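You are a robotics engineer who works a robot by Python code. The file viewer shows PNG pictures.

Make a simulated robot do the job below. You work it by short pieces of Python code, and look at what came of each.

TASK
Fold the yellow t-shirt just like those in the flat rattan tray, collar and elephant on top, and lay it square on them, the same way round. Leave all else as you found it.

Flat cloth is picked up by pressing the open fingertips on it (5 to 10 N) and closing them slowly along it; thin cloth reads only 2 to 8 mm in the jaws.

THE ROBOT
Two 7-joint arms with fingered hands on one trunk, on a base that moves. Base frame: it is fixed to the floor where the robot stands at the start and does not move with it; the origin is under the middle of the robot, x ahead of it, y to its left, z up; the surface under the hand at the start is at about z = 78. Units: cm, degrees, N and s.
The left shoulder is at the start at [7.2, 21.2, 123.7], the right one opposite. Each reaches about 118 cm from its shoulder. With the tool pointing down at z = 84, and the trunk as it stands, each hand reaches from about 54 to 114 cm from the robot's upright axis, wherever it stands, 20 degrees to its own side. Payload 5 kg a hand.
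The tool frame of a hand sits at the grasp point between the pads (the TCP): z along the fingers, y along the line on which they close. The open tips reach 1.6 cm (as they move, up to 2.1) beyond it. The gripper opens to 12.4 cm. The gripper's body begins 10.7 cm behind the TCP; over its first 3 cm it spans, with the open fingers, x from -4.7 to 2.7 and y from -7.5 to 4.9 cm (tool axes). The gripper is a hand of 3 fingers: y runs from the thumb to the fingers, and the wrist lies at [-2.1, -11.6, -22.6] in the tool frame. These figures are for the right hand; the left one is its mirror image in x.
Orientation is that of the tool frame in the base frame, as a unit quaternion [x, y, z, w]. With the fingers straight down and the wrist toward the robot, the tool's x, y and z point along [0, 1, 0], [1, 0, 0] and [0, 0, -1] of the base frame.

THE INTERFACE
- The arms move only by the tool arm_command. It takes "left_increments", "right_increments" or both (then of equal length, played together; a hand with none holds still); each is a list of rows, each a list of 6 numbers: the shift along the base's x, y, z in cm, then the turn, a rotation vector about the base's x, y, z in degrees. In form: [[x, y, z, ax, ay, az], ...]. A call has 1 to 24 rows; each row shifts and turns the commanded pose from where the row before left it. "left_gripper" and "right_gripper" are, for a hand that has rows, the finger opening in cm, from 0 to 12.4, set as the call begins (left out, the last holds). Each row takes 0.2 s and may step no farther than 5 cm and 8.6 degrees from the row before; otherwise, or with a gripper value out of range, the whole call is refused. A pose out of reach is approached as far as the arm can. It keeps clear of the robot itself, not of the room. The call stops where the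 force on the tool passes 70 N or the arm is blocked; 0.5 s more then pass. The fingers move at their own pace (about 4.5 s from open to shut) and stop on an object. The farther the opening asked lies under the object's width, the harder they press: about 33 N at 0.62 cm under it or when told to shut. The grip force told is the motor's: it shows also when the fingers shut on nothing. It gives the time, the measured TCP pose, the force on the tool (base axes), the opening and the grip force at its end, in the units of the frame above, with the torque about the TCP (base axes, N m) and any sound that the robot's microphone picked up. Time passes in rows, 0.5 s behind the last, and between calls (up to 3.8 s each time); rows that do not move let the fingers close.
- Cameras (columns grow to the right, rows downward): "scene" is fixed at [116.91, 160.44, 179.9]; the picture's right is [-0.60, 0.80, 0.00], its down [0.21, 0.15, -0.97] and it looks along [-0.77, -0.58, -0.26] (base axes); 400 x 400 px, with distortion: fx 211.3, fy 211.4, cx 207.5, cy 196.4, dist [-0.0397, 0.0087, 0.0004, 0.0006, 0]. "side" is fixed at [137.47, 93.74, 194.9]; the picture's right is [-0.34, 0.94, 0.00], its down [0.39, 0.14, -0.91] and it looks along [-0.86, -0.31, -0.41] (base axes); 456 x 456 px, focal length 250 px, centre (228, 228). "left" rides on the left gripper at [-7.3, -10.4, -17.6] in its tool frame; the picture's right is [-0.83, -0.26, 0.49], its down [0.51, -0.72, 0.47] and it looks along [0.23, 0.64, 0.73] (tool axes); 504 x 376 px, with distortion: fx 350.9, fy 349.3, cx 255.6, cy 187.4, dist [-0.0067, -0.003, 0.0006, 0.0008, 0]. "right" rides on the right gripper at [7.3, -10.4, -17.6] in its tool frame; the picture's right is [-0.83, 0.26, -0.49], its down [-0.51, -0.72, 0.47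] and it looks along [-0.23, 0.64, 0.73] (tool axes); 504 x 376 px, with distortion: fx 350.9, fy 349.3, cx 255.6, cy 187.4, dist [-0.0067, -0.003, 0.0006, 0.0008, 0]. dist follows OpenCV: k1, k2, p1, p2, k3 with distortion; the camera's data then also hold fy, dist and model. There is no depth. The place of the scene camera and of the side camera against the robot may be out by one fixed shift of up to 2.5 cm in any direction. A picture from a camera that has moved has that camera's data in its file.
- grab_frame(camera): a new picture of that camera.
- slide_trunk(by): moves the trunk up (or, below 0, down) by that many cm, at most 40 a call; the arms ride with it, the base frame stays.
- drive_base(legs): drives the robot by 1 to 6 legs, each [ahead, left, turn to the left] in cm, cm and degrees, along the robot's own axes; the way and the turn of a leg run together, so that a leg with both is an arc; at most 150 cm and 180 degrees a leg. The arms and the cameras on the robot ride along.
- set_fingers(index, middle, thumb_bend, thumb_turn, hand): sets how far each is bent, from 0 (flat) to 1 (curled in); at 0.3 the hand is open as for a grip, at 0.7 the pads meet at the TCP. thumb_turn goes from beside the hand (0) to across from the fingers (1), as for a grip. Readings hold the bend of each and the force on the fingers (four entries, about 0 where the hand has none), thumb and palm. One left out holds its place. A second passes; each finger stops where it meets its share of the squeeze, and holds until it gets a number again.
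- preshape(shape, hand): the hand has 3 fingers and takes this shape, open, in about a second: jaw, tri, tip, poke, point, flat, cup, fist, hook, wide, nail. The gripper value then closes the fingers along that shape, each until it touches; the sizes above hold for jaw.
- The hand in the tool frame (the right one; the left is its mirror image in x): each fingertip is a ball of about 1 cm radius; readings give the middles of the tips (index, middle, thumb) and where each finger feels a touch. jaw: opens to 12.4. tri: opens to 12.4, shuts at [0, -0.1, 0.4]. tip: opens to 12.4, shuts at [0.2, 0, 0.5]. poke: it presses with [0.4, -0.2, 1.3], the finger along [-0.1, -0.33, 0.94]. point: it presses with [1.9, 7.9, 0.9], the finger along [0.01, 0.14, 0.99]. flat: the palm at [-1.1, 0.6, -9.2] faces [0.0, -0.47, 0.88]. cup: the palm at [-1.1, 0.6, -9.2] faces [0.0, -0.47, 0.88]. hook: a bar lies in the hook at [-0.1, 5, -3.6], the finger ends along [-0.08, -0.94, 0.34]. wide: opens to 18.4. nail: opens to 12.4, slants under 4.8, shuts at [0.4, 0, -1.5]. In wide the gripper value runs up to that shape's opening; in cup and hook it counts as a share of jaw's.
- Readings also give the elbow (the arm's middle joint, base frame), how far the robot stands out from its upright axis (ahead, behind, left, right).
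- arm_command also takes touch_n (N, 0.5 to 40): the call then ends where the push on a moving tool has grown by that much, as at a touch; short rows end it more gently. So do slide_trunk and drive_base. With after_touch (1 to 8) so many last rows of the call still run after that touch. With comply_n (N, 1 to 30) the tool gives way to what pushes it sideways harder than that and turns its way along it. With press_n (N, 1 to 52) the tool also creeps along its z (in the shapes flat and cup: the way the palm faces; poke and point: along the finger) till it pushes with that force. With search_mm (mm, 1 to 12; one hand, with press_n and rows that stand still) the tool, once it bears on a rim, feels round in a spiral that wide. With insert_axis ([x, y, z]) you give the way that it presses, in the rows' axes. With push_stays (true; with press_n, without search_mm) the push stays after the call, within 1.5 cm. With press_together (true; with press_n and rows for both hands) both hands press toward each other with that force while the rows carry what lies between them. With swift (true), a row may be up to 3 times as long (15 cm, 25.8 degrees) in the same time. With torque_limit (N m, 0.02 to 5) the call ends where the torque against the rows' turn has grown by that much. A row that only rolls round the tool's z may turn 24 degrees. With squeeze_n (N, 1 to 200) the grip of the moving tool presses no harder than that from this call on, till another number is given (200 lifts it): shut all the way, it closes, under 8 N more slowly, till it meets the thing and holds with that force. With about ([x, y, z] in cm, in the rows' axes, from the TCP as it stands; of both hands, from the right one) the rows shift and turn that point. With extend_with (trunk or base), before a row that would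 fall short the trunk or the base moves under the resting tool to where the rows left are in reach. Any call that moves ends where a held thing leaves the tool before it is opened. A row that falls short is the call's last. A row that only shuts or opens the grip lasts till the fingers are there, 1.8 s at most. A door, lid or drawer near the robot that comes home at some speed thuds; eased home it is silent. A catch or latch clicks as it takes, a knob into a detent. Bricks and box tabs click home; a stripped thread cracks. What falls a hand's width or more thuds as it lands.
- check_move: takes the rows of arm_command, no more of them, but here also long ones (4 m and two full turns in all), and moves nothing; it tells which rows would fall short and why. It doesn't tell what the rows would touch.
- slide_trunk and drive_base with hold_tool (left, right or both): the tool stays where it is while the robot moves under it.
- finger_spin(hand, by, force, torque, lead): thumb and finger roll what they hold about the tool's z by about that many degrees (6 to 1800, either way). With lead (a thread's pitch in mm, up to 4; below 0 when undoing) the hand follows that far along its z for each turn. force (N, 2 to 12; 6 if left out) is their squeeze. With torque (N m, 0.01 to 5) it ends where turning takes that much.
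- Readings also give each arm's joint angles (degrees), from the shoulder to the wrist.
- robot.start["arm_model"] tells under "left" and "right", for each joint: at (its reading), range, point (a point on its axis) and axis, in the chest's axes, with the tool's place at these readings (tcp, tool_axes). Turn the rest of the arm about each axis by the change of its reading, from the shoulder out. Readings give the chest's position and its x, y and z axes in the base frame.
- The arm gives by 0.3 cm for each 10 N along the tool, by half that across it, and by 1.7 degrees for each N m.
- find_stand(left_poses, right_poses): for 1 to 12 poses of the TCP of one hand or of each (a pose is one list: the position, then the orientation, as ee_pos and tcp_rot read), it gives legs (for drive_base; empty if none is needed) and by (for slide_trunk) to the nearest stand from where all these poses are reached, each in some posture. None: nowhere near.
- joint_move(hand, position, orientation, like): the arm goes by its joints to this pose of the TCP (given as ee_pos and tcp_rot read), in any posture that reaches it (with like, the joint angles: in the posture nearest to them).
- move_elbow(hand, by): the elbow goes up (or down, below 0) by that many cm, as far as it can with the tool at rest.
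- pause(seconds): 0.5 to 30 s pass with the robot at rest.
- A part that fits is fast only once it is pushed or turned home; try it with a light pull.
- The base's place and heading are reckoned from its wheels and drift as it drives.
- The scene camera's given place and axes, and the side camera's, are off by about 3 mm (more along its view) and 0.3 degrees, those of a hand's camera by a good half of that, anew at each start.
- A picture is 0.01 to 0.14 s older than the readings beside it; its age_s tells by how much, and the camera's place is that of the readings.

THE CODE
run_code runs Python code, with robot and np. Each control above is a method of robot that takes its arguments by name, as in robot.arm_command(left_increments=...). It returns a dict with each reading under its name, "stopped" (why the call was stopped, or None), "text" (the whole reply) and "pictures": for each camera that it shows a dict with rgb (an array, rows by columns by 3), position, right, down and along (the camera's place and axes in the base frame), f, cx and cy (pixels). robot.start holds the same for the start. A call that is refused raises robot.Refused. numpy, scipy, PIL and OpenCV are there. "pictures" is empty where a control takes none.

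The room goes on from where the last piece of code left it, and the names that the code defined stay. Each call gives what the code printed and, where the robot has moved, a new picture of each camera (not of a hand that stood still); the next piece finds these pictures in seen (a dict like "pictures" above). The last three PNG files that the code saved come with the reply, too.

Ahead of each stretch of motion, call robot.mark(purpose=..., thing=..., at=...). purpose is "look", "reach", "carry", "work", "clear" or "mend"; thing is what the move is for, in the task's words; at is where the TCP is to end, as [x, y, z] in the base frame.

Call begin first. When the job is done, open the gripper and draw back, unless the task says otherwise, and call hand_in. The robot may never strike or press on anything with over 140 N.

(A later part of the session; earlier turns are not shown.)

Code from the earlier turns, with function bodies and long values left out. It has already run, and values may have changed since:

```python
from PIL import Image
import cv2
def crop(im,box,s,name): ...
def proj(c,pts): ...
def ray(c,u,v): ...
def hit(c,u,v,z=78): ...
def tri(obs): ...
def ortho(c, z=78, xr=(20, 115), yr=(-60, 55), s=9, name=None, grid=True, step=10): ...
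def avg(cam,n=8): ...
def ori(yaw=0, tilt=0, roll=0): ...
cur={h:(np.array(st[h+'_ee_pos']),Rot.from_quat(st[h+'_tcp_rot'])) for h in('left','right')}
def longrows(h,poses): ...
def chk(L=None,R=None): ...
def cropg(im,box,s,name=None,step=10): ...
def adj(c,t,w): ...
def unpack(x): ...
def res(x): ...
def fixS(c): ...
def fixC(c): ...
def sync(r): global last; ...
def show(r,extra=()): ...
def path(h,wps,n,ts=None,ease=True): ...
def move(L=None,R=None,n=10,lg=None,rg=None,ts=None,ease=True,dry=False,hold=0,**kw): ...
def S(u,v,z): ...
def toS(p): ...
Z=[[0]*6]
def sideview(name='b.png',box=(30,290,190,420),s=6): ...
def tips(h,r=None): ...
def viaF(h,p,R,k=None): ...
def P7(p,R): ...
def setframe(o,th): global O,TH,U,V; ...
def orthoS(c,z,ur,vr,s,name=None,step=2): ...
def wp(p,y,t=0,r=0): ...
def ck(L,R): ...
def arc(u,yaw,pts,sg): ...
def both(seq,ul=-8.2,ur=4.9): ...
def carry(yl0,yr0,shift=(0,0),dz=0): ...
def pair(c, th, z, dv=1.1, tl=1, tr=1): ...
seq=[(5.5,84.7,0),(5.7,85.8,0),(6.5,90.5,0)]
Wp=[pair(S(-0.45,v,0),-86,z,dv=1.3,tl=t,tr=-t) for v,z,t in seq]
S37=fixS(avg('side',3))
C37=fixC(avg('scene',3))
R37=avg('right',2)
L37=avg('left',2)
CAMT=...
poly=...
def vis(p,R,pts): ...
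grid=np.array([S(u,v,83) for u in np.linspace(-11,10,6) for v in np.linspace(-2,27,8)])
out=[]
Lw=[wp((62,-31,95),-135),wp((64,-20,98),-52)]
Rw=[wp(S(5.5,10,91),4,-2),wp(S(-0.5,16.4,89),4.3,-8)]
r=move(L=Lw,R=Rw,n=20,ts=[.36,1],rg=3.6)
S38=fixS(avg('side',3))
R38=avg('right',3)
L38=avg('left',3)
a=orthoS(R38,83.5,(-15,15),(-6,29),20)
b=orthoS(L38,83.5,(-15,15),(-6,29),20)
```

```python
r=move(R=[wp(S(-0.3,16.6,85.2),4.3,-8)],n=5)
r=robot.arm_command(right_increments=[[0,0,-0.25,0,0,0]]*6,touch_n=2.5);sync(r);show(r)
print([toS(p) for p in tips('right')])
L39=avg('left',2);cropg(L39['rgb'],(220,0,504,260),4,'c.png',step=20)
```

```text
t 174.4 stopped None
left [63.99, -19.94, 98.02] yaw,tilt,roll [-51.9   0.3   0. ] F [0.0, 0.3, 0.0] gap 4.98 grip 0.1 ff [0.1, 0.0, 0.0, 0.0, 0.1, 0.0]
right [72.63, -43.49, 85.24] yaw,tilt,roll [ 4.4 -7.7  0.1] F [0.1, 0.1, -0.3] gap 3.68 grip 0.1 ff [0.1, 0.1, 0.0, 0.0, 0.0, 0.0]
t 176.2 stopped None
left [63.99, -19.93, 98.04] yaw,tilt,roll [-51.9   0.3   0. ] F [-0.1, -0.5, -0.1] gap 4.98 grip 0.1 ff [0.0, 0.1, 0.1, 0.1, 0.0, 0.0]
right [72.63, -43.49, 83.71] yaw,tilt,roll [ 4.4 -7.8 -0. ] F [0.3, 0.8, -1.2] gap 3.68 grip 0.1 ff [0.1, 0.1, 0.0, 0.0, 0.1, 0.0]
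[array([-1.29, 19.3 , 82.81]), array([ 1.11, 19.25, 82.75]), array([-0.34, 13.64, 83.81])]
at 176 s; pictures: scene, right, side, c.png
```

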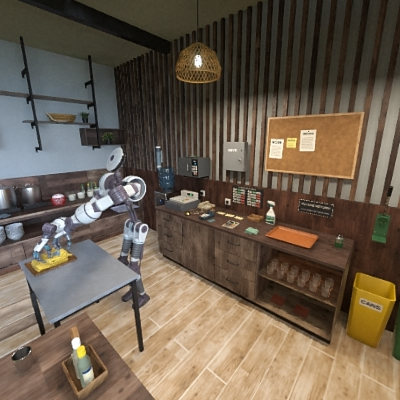

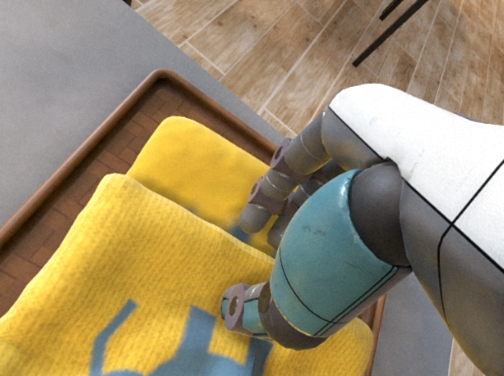

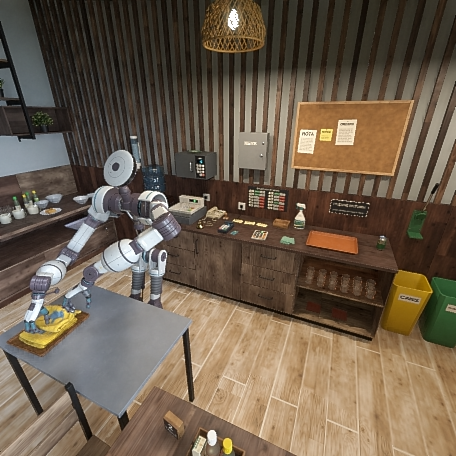

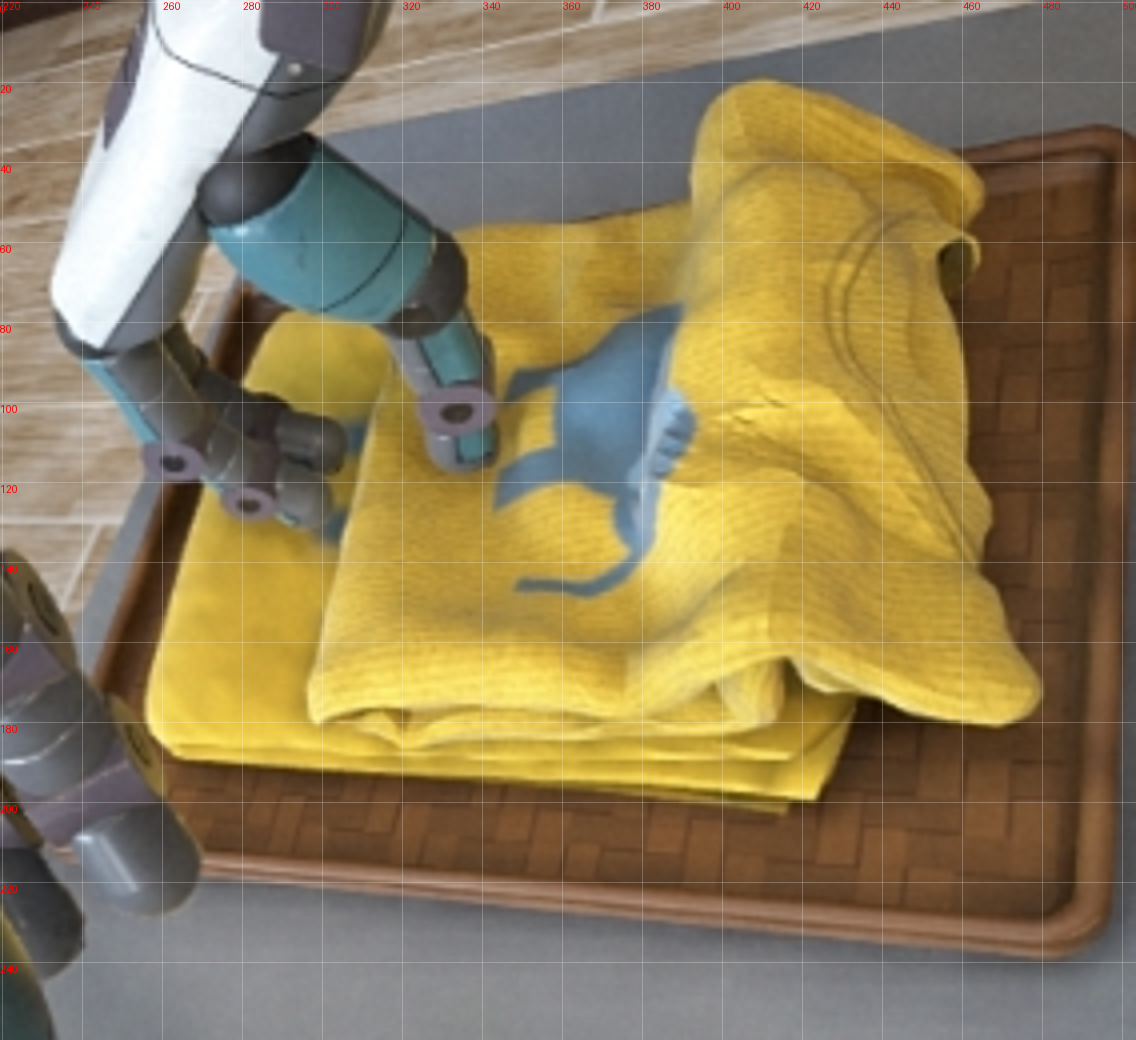

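```python
rows=path('right',[wp(S(-0.3,16.5,82.8),4.3,-4.5)],5,ease=False)
r=robot.arm_command(right_increments=rows,touch_n=2.5);sync(r);show(r,('torque',))
print([toS(p) for p in tips('right')])
L39=avg('left',1);cropg(L39['rgb'],(220,0,504,260),4,'c.png',step=20)
```

```text
t 178.0 stopped None
left [63.97, -19.95, 98.02] yaw,tilt,roll [-51.9   0.3   0. ] F [-0.3, -0.2, 0.2] gap 4.98 grip 0.0 ff [0.0, 0.1, 0.0, 0.0, 0.0, 0.1] ('torque', [0.04, -0.04, 0.05])
right [72.56, -43.51, 82.9] yaw,tilt,roll [ 4.5 -4.6  0.1] F [0.0, -0.3, 1.2] gap 3.68 grip 0.0 ff [0.1, 0.0, 0.0, 0.1, 0.0, 0.0] ('torque', [0.06, 0.01, 0.02])
[array([-1.28, 19.27, 82.15]), array([ 1.12, 19.23, 82.09]), array([-0.32, 13.57, 82.84])]
at 178 s; pictures: scene, right, side, c.png
```

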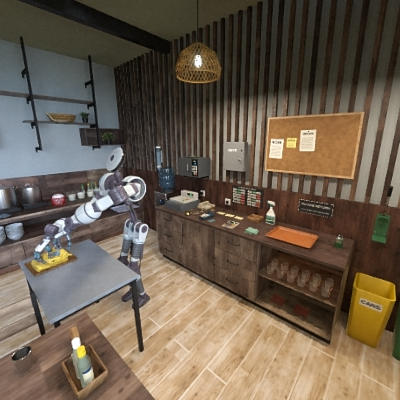

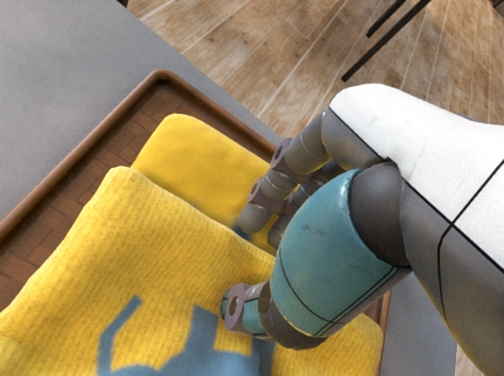

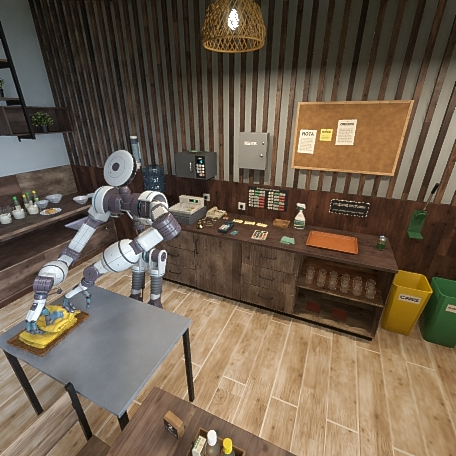

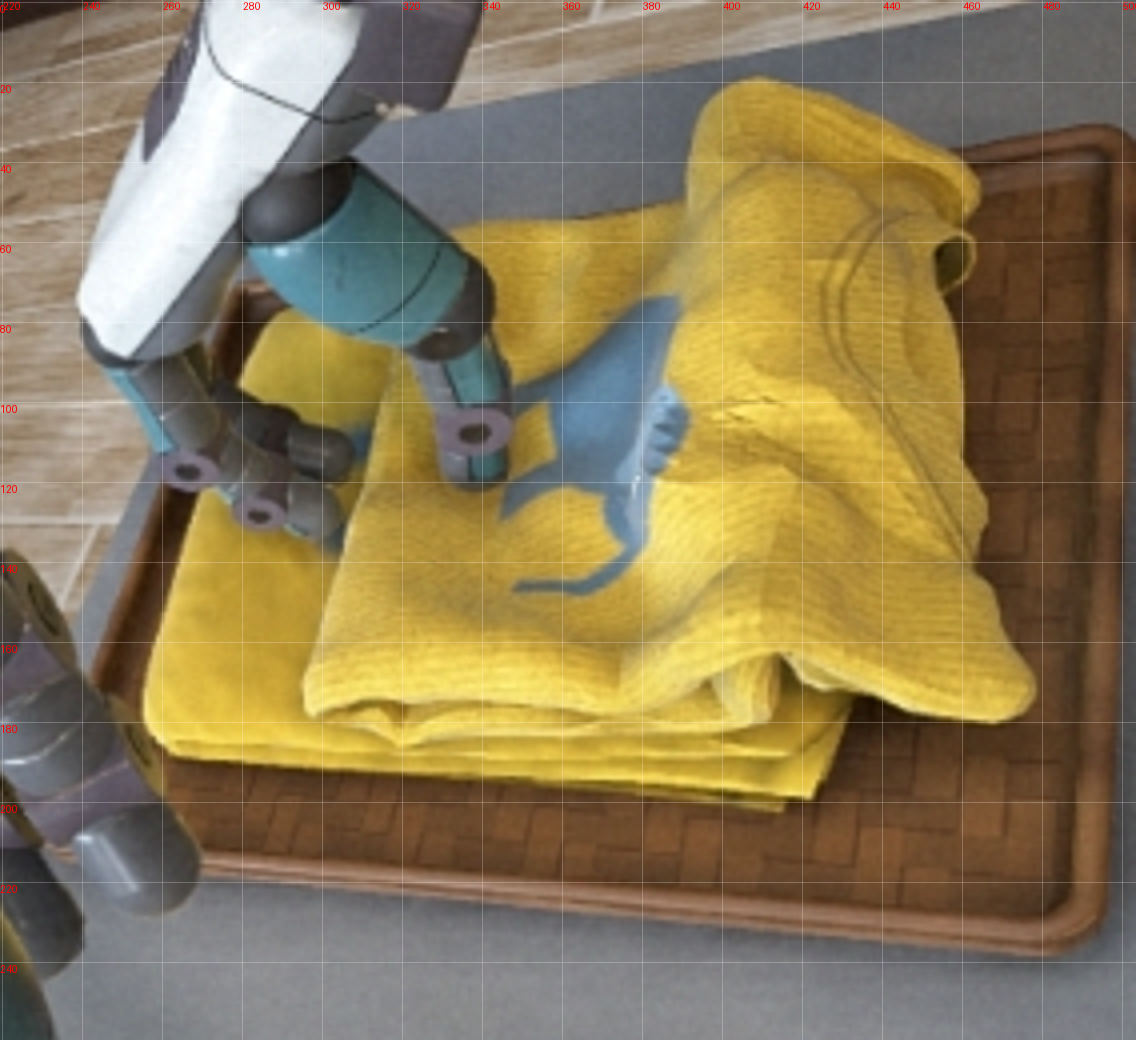

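```python
rows=path('right',[wp(S(-0.3,14.9,83.0),4.3,-4.5)],7,ease=False)+Z*2
r=robot.arm_command(right_increments=rows,right_gripper=0,squeeze_n=16);sync(r);show(r,('fingertips',))
L40=avg('left',1);cropg(L40['rgb'],(220,0,504,260),3,'a.png',step=20)
robot.mark(purpose='work',thing='folded yellow t-shirt: tug it straight along the stack',at=list(S(-0.3,22.5,84)))
r=move(R=[wp(S(-0.3,16,84.0),4.3,-4.5),wp(S(-0.3,19.2,84.2),4.3,-4.5)],n=7,ts=[.35,1])
L41=avg('left',1);cropg(L41['rgb'],(220,0,504,260),4,'c.png',step=20)
```

```text
t 180.2 stopped None
left [63.99, -19.94, 98.0] yaw,tilt,roll [-51.9   0.3   0. ] F [-0.3, -0.2, 0.2] gap 4.98 grip 0.0 ff [0.0, 0.0, 0.1, 0.0, 0.0, 0.0] ('fingertips', [[-0.83, 3.37, 0.53], [1.62, 3.4, 0.38], [0.02, -3.63, 0.35]])
right [70.96, -43.67, 82.95] yaw,tilt,roll [ 3.9 -4.7  0.2] F [1.3, -0.2, 1.0] gap 0.0 grip 15.6 ff [0.0, 0.1, 0.0, 0.1, 0.0, 0.1] ('fingertips', [[0.96, 0.66, 0.54], [-1.57, 0.36, 0.55], [-0.04, -1.29, 0.4]])
t 182.1 stopped None
left [64.0, -19.93, 98.0] yaw,tilt,roll [-51.9   0.3   0. ] F [-0.3, -0.1, 0.2] gap 4.98 grip 0.0 ff [0.1, 0.0, 0.0, 0.0, 0.1, 0.0]
right [75.22, -43.35, 84.13] yaw,tilt,roll [ 4.4 -4.  -0.1] F [-0.6, -0.2, -0.2] gap 0.0 grip 16.5 ff [0.1, 0.0, 0.0, 0.0, 0.1, 0.1]
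at 182 s; pictures: scene, right, side, a.png, c.png
```

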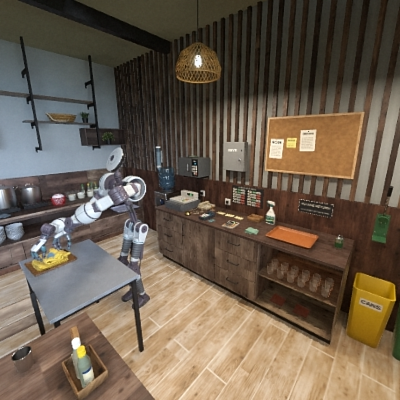

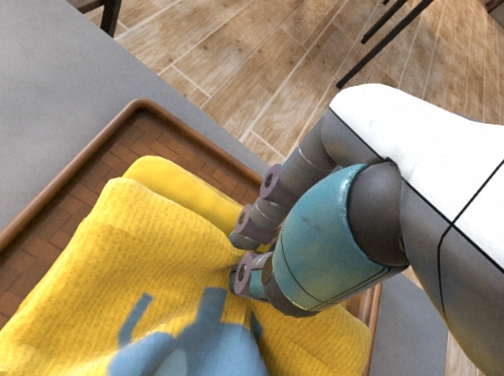

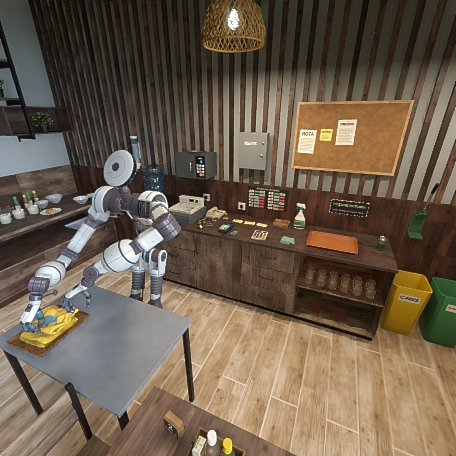

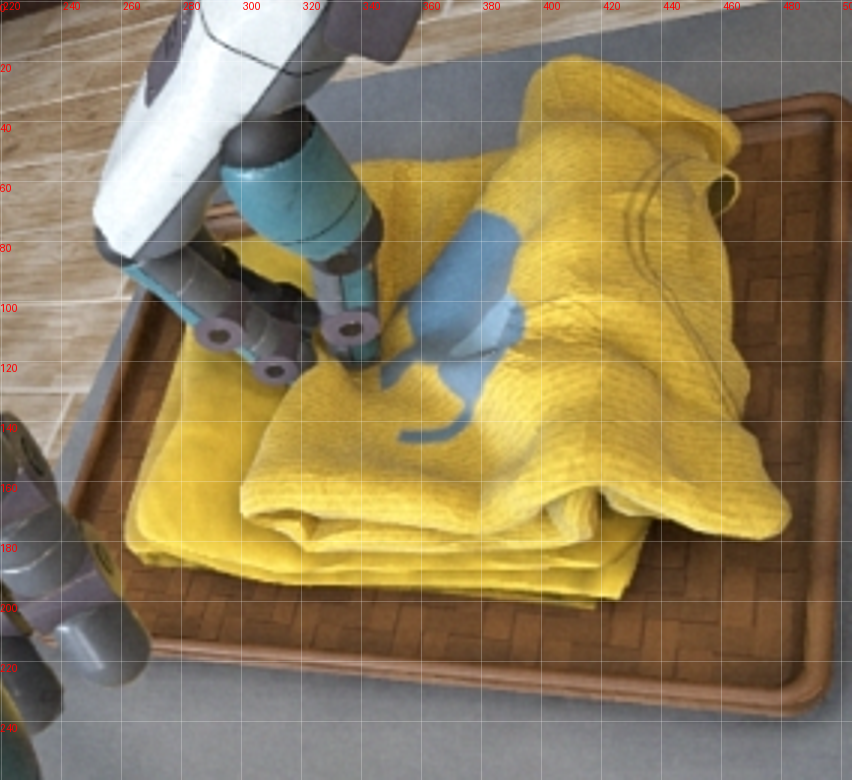

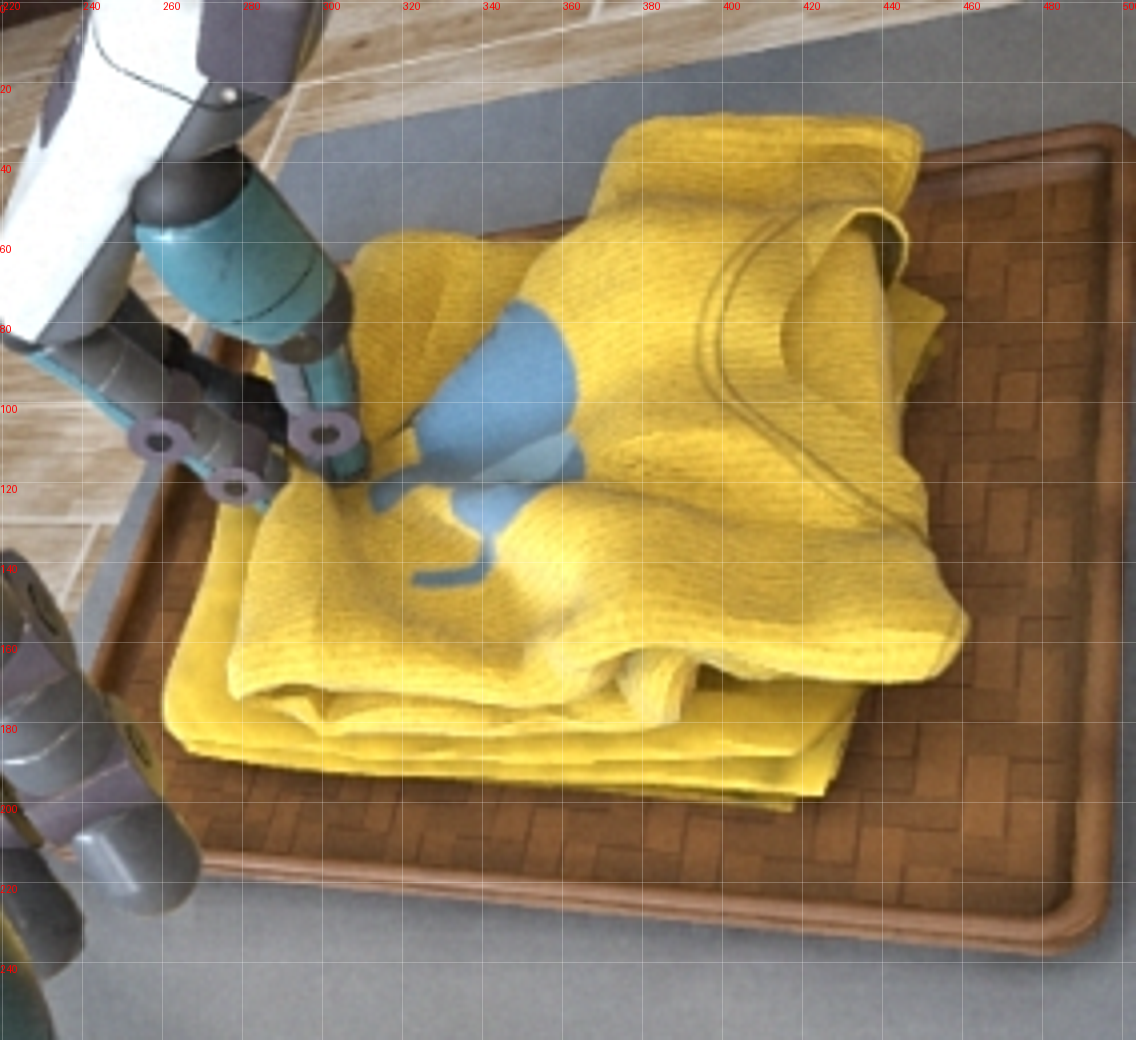

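```python
r=move(R=[wp(S(-0.3,22.4,84.0),4.3,-2)],n=6)
L42=avg('left',3);R42=avg('right',2);S42=fixS(avg('side',3));C42=fixC(avg('scene',3))
cropg(L42['rgb'],(220,0,504,260),4,'c.png',step=20);cropg(S42['rgb'],(0,290,100,362),10,'b.png')
a=orthoS(R42,83,(-15,15),(-4,31),20);b=orthoS(L42,83,(-15,15),(-4,31),20);Image.fromarray(np.hstack([a,b])).save('a.png')
```

```text
t 184.0 stopped None
left [63.98, -19.95, 98.02] yaw,tilt,roll [-51.9   0.3   0. ] F [-0.1, 0.1, 0.1] gap 4.98 grip 0.1 ff [0.0, 0.0, 0.0, 0.1, 0.0, 0.1]
right [78.38, -43.06, 84.06] yaw,tilt,roll [ 4.5 -2.  -0. ] F [-0.6, -0.3, 0.0] gap 0.0 grip 15.8 ff [0.0, 0.0, 0.1, 0.0, 0.0, 0.0]
at 185 s; pictures: scene, right, side, c.png, b.png, a.png
```

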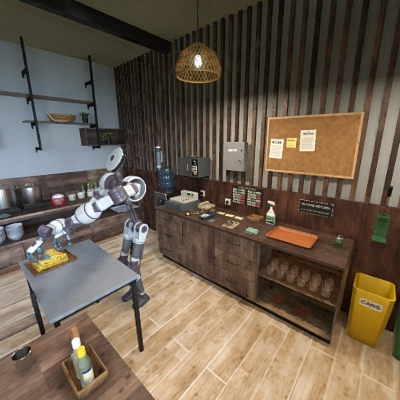

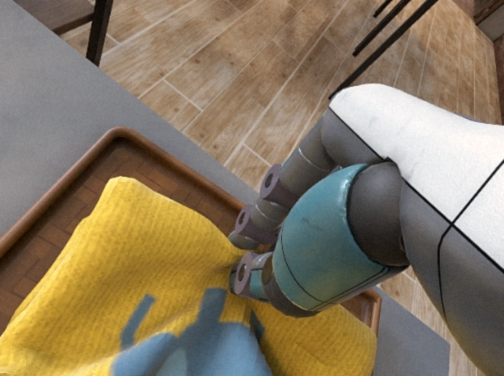

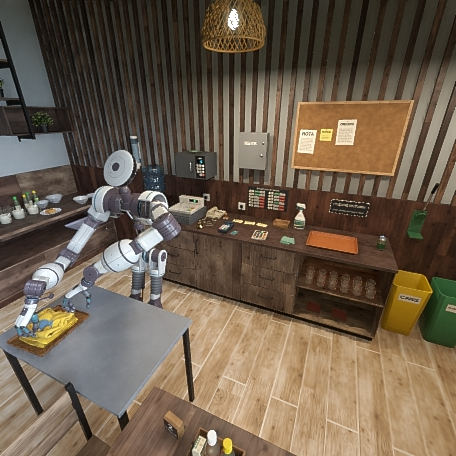

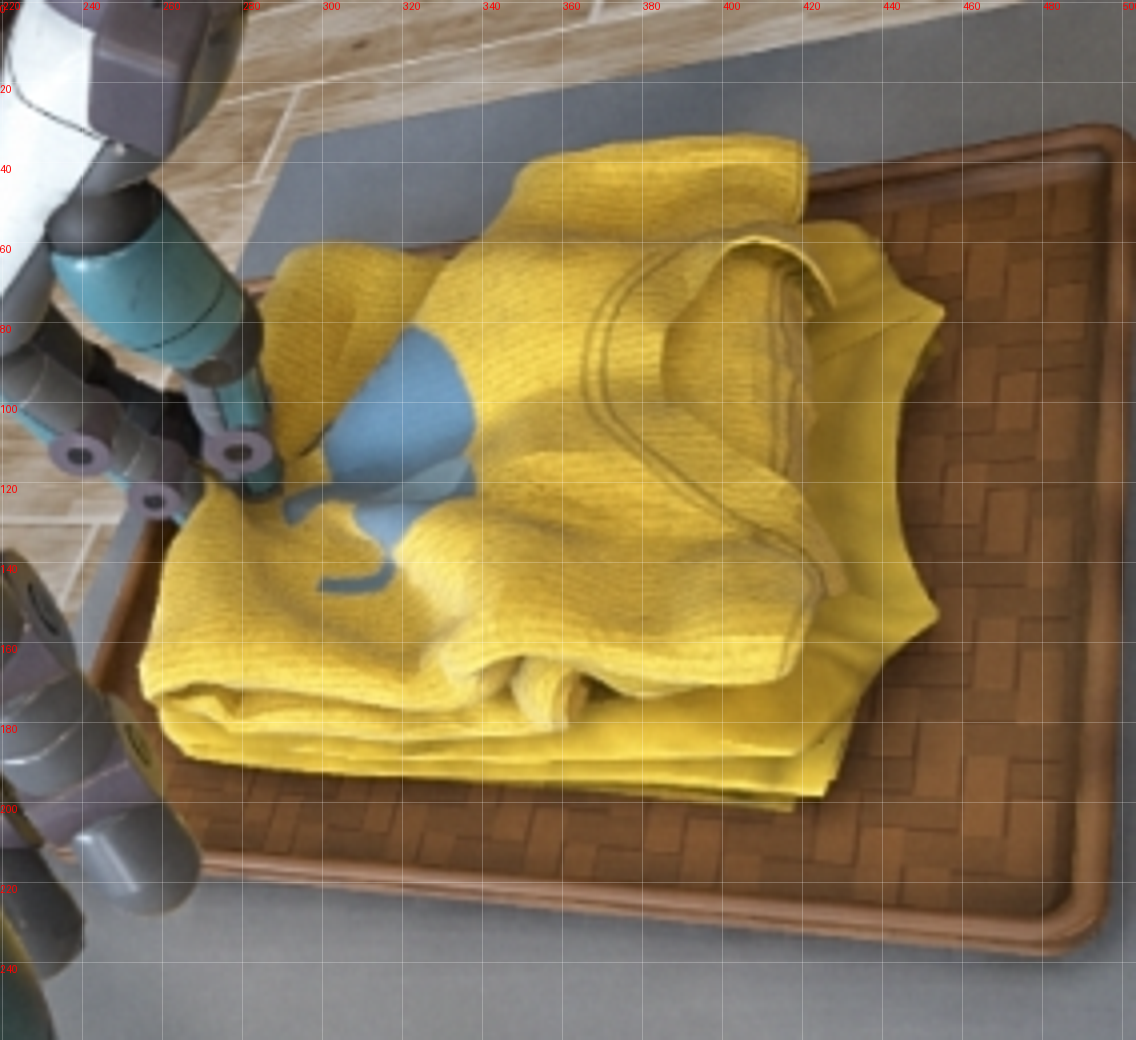

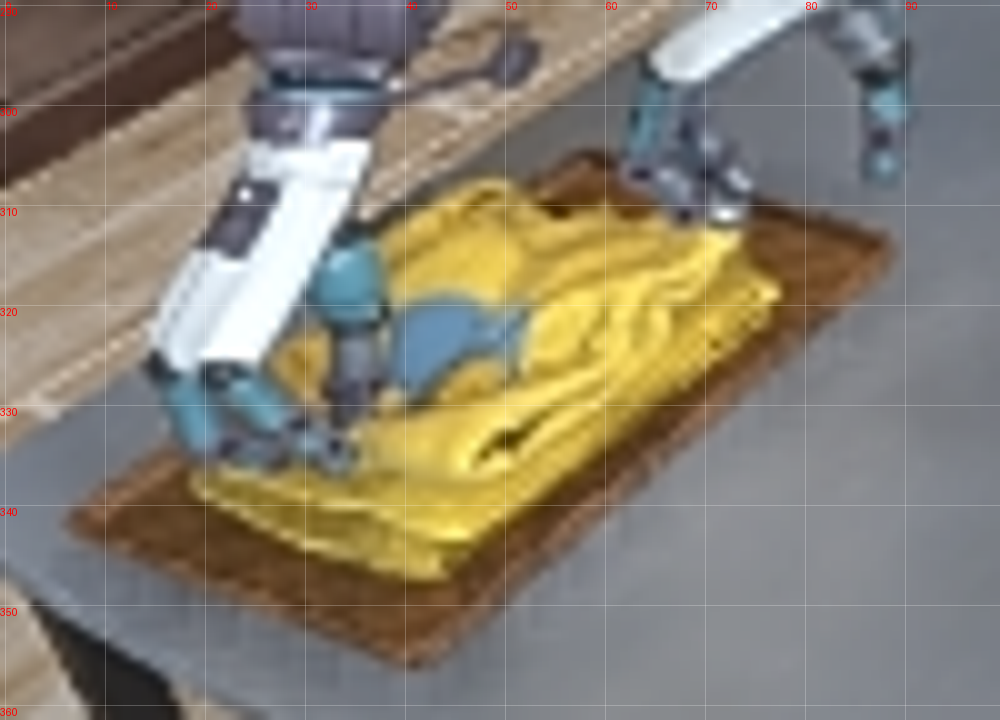

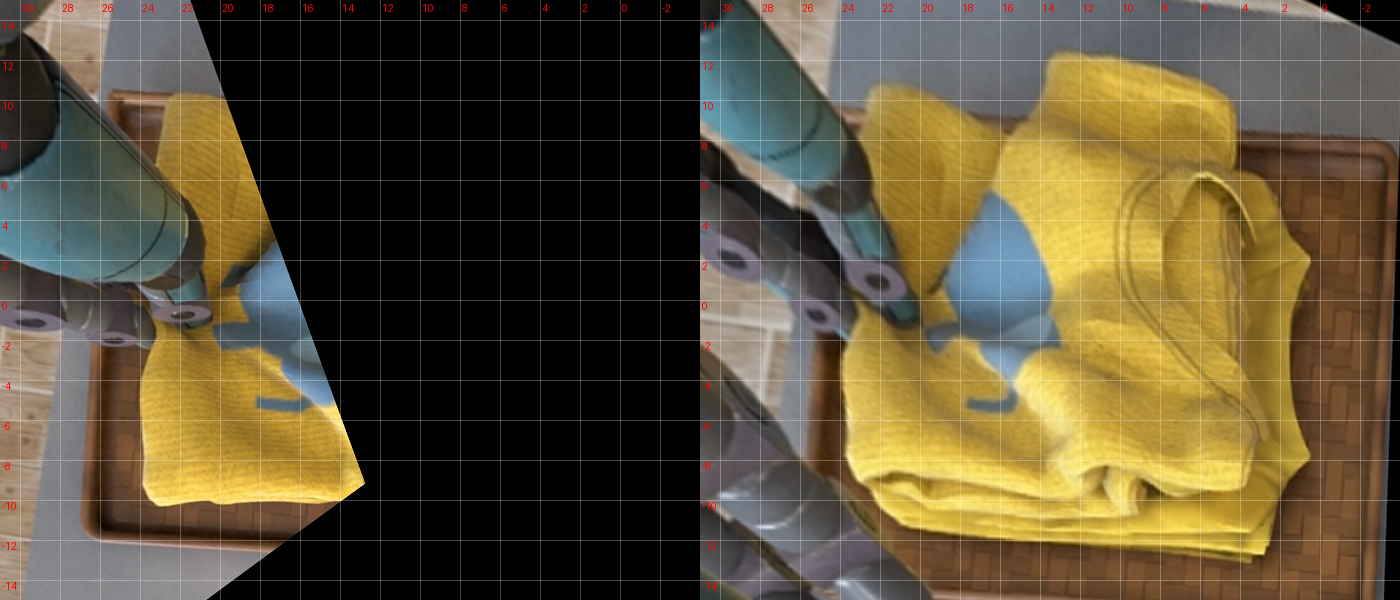

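```python
for tr in (-35,-45):
  for v0 in (17,15.5):
    Rw=[wp(S(-0.3,22.8,83.8),4.3,tr)]*4
    Lw=[wp((64,-32,95),-75),wp(S(-0.3,v0,89),-85.7),wp(S(-0.3,v0,84.5),-85.7),wp(S(-0.3,4,84.3),-85.7)]
    print(tr,v0);ck(Lw,Rw)
for nm,o in {'humpL':[(L42,352,164),(S42,61,321)],'rightside':[(L42,352,40),(S42,40,313)],'rshoulder':[(L42,420,36),(S42,49.5,307.8)],'tail':[(L42,322,81),(R42,262,345)]}.items():
    p,e=tri(o);print(nm,toS(p),e)
cropg(C42['rgb'],(15,235,85,280),14,'c.png')
```

```text
-35 17
every row is in reach
--
-35 15.5
every row is in reach
--
-45 17
every row is in reach
--
-45 15.5
every row is in reach
--
humpL [-7.9  10.66 83.1 ] [array([-1.6, -3.7]), array([0.8, 0.3])]
rightside [ 6.82 11.35 86.7 ] [array([0.6, 4. ]), array([-0.6, -0.6])]
rshoulder [ 8.62  4.23 83.77] [array([0.2, 1.8]), array([-0.3, -0.2])]
tail [ 0.54 15.72 87.06] [array([-12.6,   6.1]), array([ 3.3, 41.1])]
at 185 s; pictures: scene, side, c.png
```

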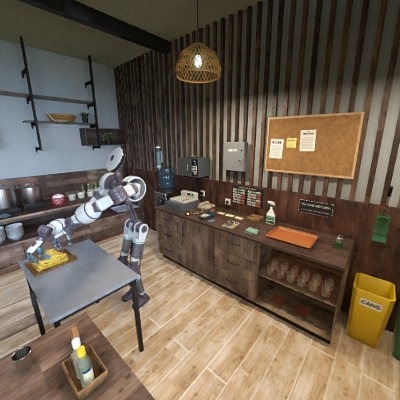

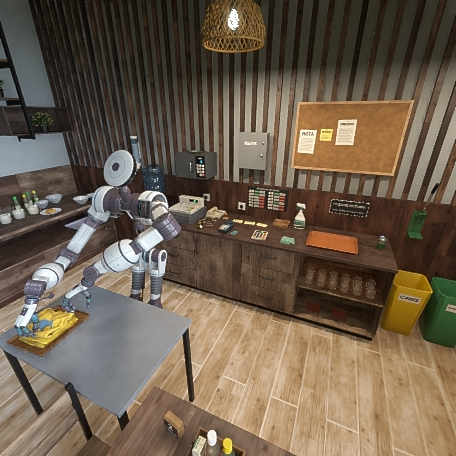

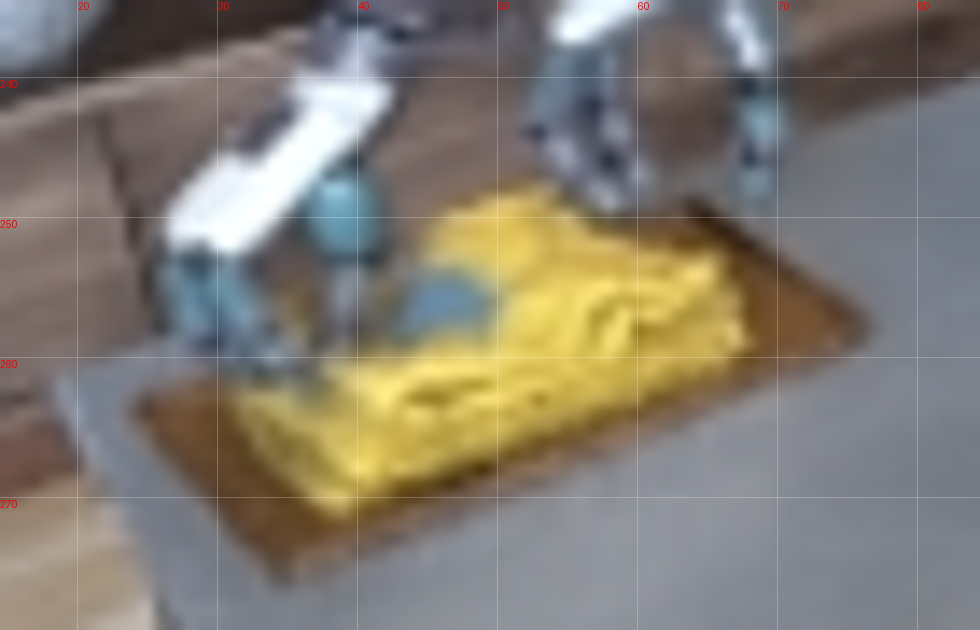

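```python
robot.mark(purpose='work',thing='folded yellow t-shirt: smooth the pleat out toward the collar',at=list(S(-0.1,4.5,84.4)))
Rw=[wp(S(-0.3,22.7,83.9),4.3,-32),wp(S(-0.3,22.9,83.8),4.3,-44),wp(S(-0.3,22.9,83.8),4.3,-44)]
Lw=[wp((67,-32,95),-72),wp(S(-0.1,16.8,90.3),-85.7),wp(S(-0.1,16.8,84.9),-85.7)]
ts=[.36,.72,1]
move(L=Lw,R=Rw,n=18,ts=ts,dry=True)
r=move(L=Lw,R=Rw,n=18,ts=ts,lg=12.4);show(r,('elbow',))
print([toS(p) for p in tips('left')],[toS(p) for p in tips('right')])
S43=fixS(avg('side',2));C43=fixC(avg('scene',2));cropg(S43['rgb'],(0,290,100,362),10,'b.png');cropg(C43['rgb'],(15,235,85,280),14,'c.png')
```

```text
left_increments max step 3.55 3.81
right_increments max step 0.06 5.69
left hand would fall short: row 10, 11 (row 10: the arm would meet the other arm; short by 1.4 cm and 1.0 degrees; another posture of the arm reaches the last pose; with extend_with the robot looks for a place from which the rows are in reach)
t 188.6 stopped None
left [70.51, -39.29, 92.84] yaw,tilt,roll [-78.6  -0.2   0.1] F [-0.2, -0.2, 0.0] gap 11.55 grip 0.1 ff [0.1, 0.1, 0.0, 0.0, 0.0, 0.0]
right [78.84, -43.16, 83.76] yaw,tilt,roll [  4.2 -39.1   0.2] F [0.0, 0.1, -0.1] gap 0.0 grip 15.6 ff [0.0, 0.0, 0.1, 0.0, 0.0, 0.0]
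t 188.6 stopped None
left [70.51, -39.29, 92.84] yaw,tilt,roll [-78.6  -0.2   0.1] F [-0.2, -0.2, 0.0] gap 11.55 grip 0.1 ff [0.1, 0.1, 0.0, 0.0, 0.0, 0.0] ('elbow', [47.81, 6.69, 132.21])
right [78.84, -43.16, 83.76] yaw,tilt,roll [  4.2 -39.1   0.2] F [0.0, 0.1, -0.1] gap 0.0 grip 15.6 ff [0.0, 0.0, 0.1, 0.0, 0.0, 0.0] ('elbow', [43.22, -61.08, 112.49])
[array([ 2.23, 14.85, 92.36]), array([ 2.12, 17.36, 92.35]), array([-11.87,  13.96,  92.67])] [array([-1.19, 22.92, 82.92]), array([ 1.38, 22.73, 83.13]), array([-0.19, 21.57, 84.26])]
at 189 s; pictures: scene, right, left, side, b.png, c.png
```

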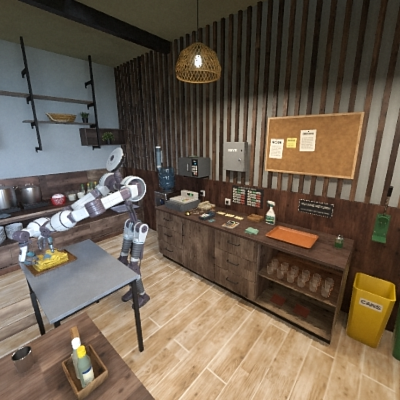

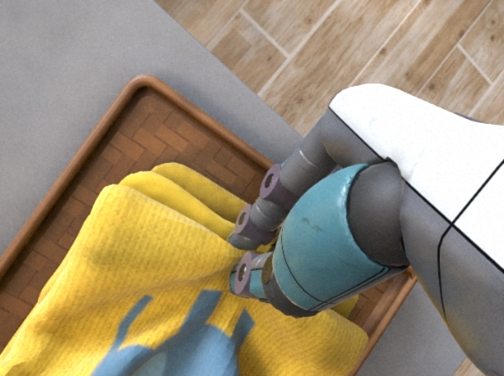

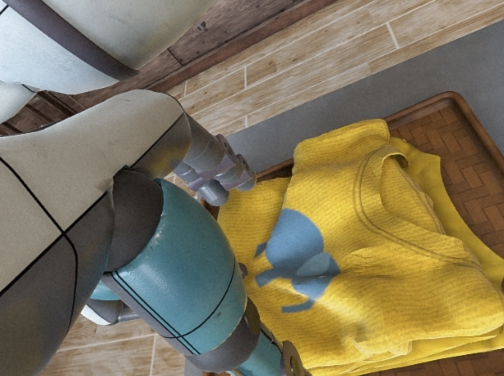

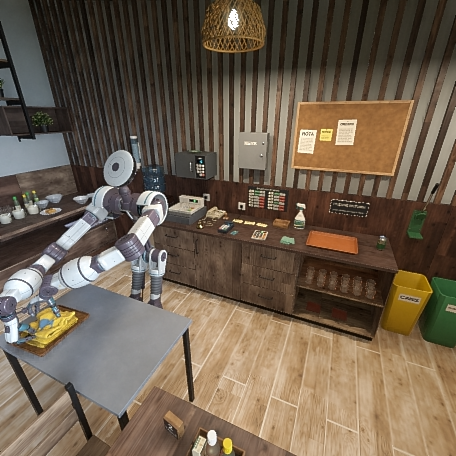

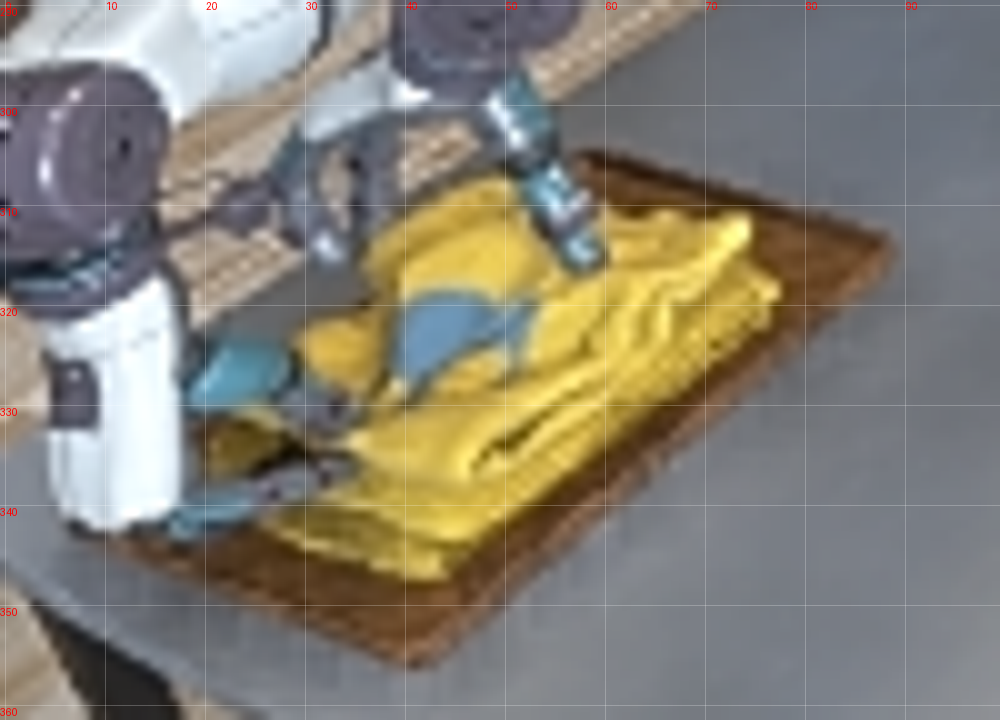

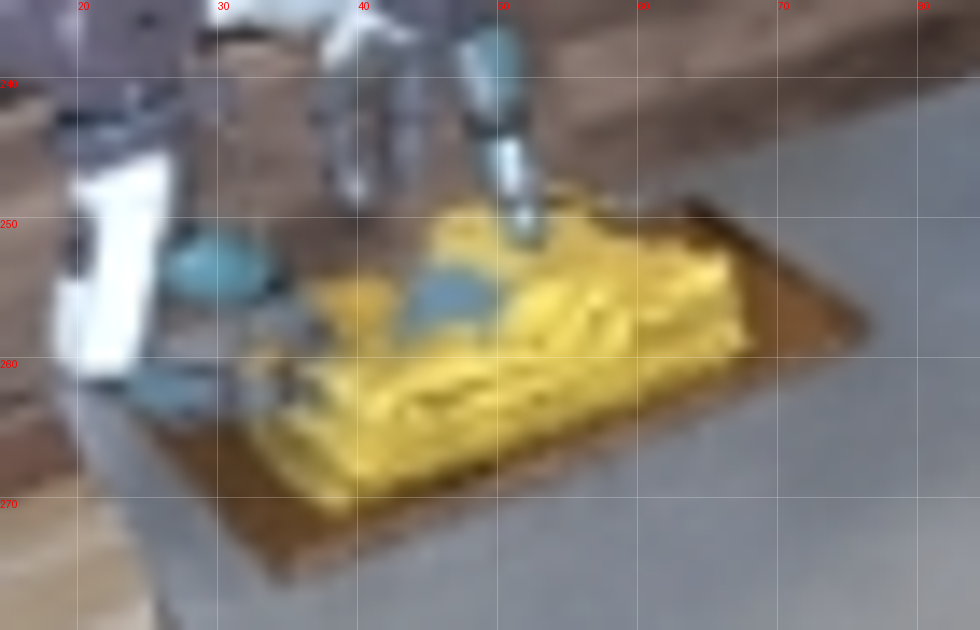

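```python
for roll in (0,12,20):
    Rw=[wp(S(-0.3,22.9,83.8),4.3,-44),wp(S(-0.3,22.9,83.8),4.3,-44)]
    Lw=[wp(S(-1.2,16.3,89.5),-85.7,0,roll),wp(S(-0.1,16.8,84.9),-85.7,0,roll)]
    print(roll,Lw[1][1].apply([0,0,1]));move(L=Lw,R=Rw,n=10,dry=True)
```

```text
0 [ 0.  0. -1.]
left_increments max step 1.19 1.76
right_increments max step 0.02 0.63
every row is in reach
12 [ 0.21  0.02 -0.98]
left_increments max step 1.29 3.0
right_increments max step 0.02 0.63
every row is in reach
20 [ 0.34  0.03 -0.94]
left_increments max step 1.58 3.94
right_increments max step 0.02 0.63
every row is in reach
at 193 s; pictures: scene, side
```

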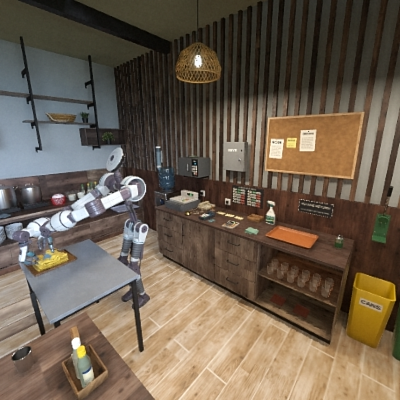

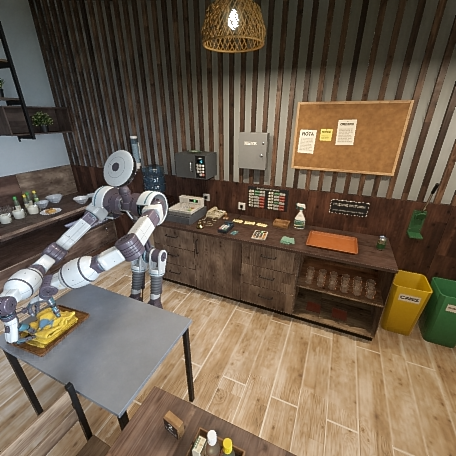

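```python
Rw=[wp(S(-0.3,22.9,83.8),4.3,-44),wp(S(-0.3,22.9,83.8),4.3,-44)]
Lw=[wp(S(-1.2,16.3,89.5),-85.7),wp(S(-0.1,16.8,84.5),-85.7)]
r=move(L=Lw,R=Rw,n=9)
assert np.linalg.norm(cur['left'][0]-S(-0.1,16.8,84.5))<0.6
r=move(L=[wp(S(-0.1,11,84.35),-85.7)],n=10,ease=False,touch_n=4)
print([toS(p) for p in tips('left')])
S44=fixS(avg('side',2));C44=fixC(avg('scene',2));cropg(S44['rgb'],(0,290,100,362),10,'b.png');cropg(C44['rgb'],(15,235,85,280),14,'c.png')
```

```text
t 198.1 stopped None
left [72.73, -43.8, 84.44] yaw,tilt,roll [-85.8   0.1  -0.1] F [0.1, -0.1, 0.6] gap 11.55 grip 0.1 ff [0.1, 0.0, 0.0, 0.0, 0.0, 0.1]
right [78.88, -43.12, 83.8] yaw,tilt,roll [  4.4 -44.   -0.4] F [0.0, -0.7, -0.5] gap 0.0 grip 15.7 ff [0.1, 0.0, 0.0, 0.0, 0.0, 0.1]
t 200.9 stopped None
left [67.05, -44.15, 84.41] yaw,tilt,roll [-85.8   0.1  -0.1] F [0.7, -0.3, 0.4] gap 11.62 grip 0.1 ff [0.1, 0.0, 0.0, 0.0, 0.1, 0.1]
right [78.87, -43.11, 83.82] yaw,tilt,roll [  4.4 -44.   -0.4] F [-0.7, -0.7, -0.4] gap 0.0 grip 16.4 ff [0.1, 0.0, 0.0, 0.0, 0.0, 0.0]
[array([ 7.18, 10.15, 84.07]), array([ 7.05, 12.55, 84.03]), array([-7.34, 11.04, 84.2 ])]
at 201 s; pictures: scene, right, left, side, b.png, c.png
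```

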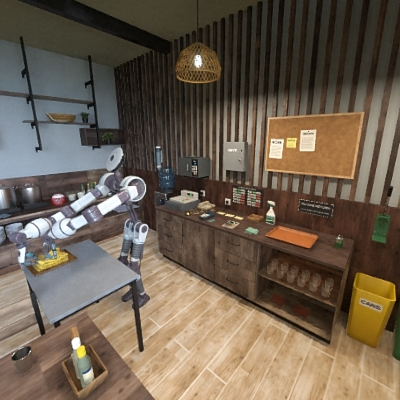

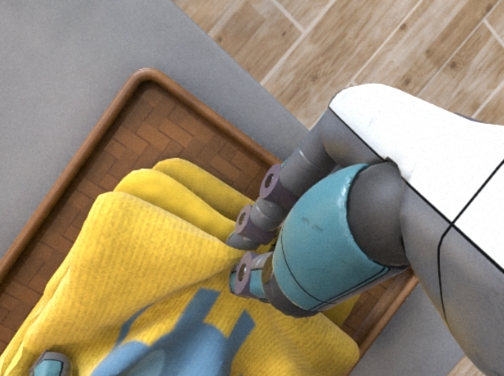

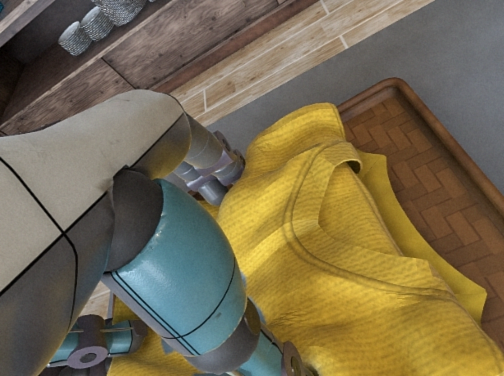

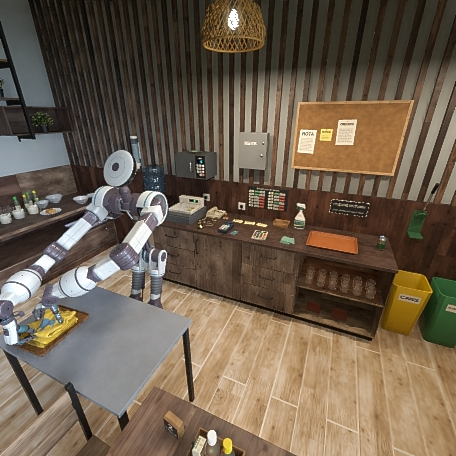

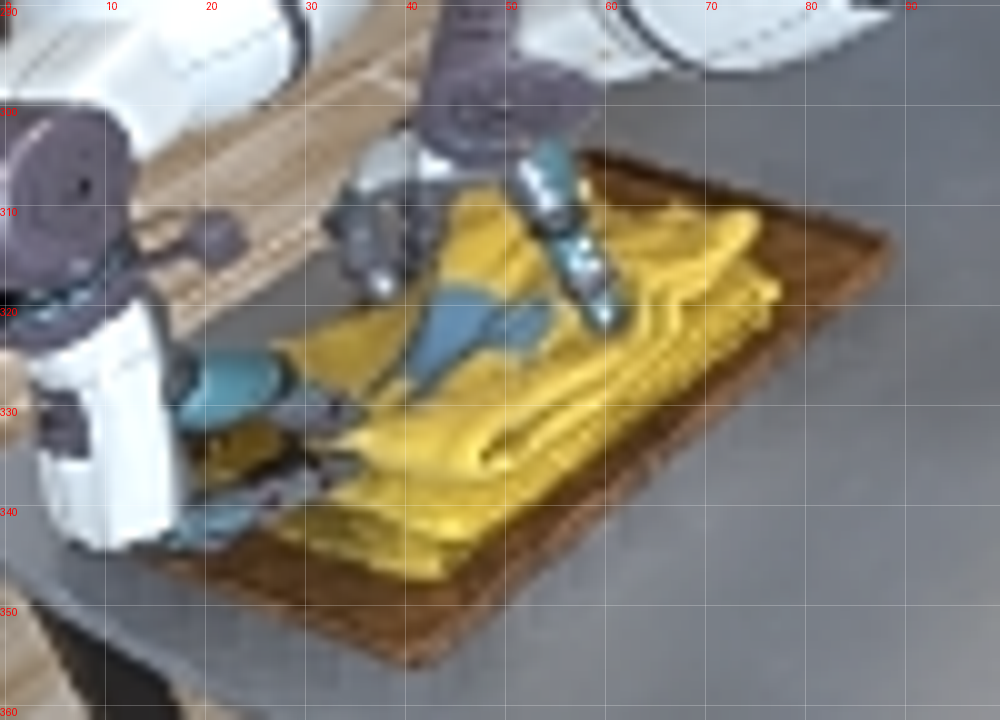

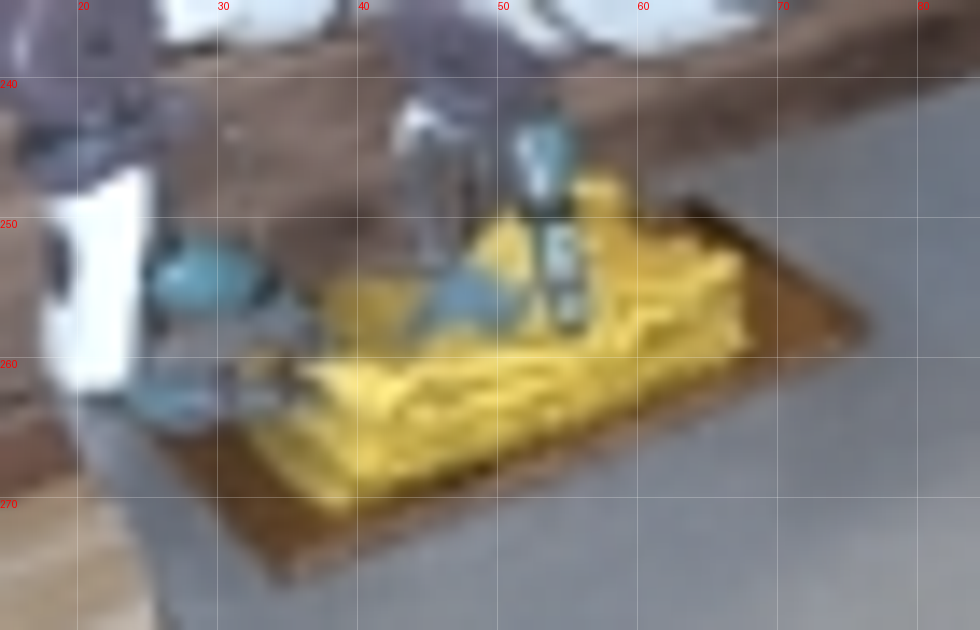

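```python
r=move(L=[wp(S(-0.1,8,84.05),-85.7),wp(S(-0.1,4.8,83.9),-85.7)],n=11,ease=False,touch_n=4)
print([toS(p) for p in tips('left')])
S45=fixS(avg('side',2));C45=fixC(avg('scene',2));cropg(S45['rgb'],(0,290,100,362),10,'b.png');cropg(C45['rgb'],(15,235,85,280),14,'c.png')
L45=avg('left',2);R45=avg('right',2)
a=orthoS(R45,83,(-15,15),(-4,31),20);b=orthoS(L45,82.5,(-15,15),(-4,31),20);Image.fromarray(np.hstack([a,b])).save('a.png')
```

```text
t 206.3 stopped None
left [60.93, -44.67, 83.87] yaw,tilt,roll [-85.6  -0.3   0.4] F [0.7, 0.2, 0.7] gap 10.86 grip 0.1 ff [0.1, 0.0, 0.1, 0.0, 0.0, 0.1]
right [78.89, -43.12, 83.76] yaw,tilt,roll [  4.3 -44.   -0.4] F [-1.0, -0.4, -0.2] gap 0.0 grip 15.9 ff [0.0, 0.0, 0.0, 0.0, 0.0, 0.0]
[array([ 7.03,  3.97, 83.37]), array([ 7.04,  6.4 , 83.4 ]), array([-6.83,  4.73, 83.72])]
at 208 s; pictures: scene, left, side, b.png, c.png, a.png
```

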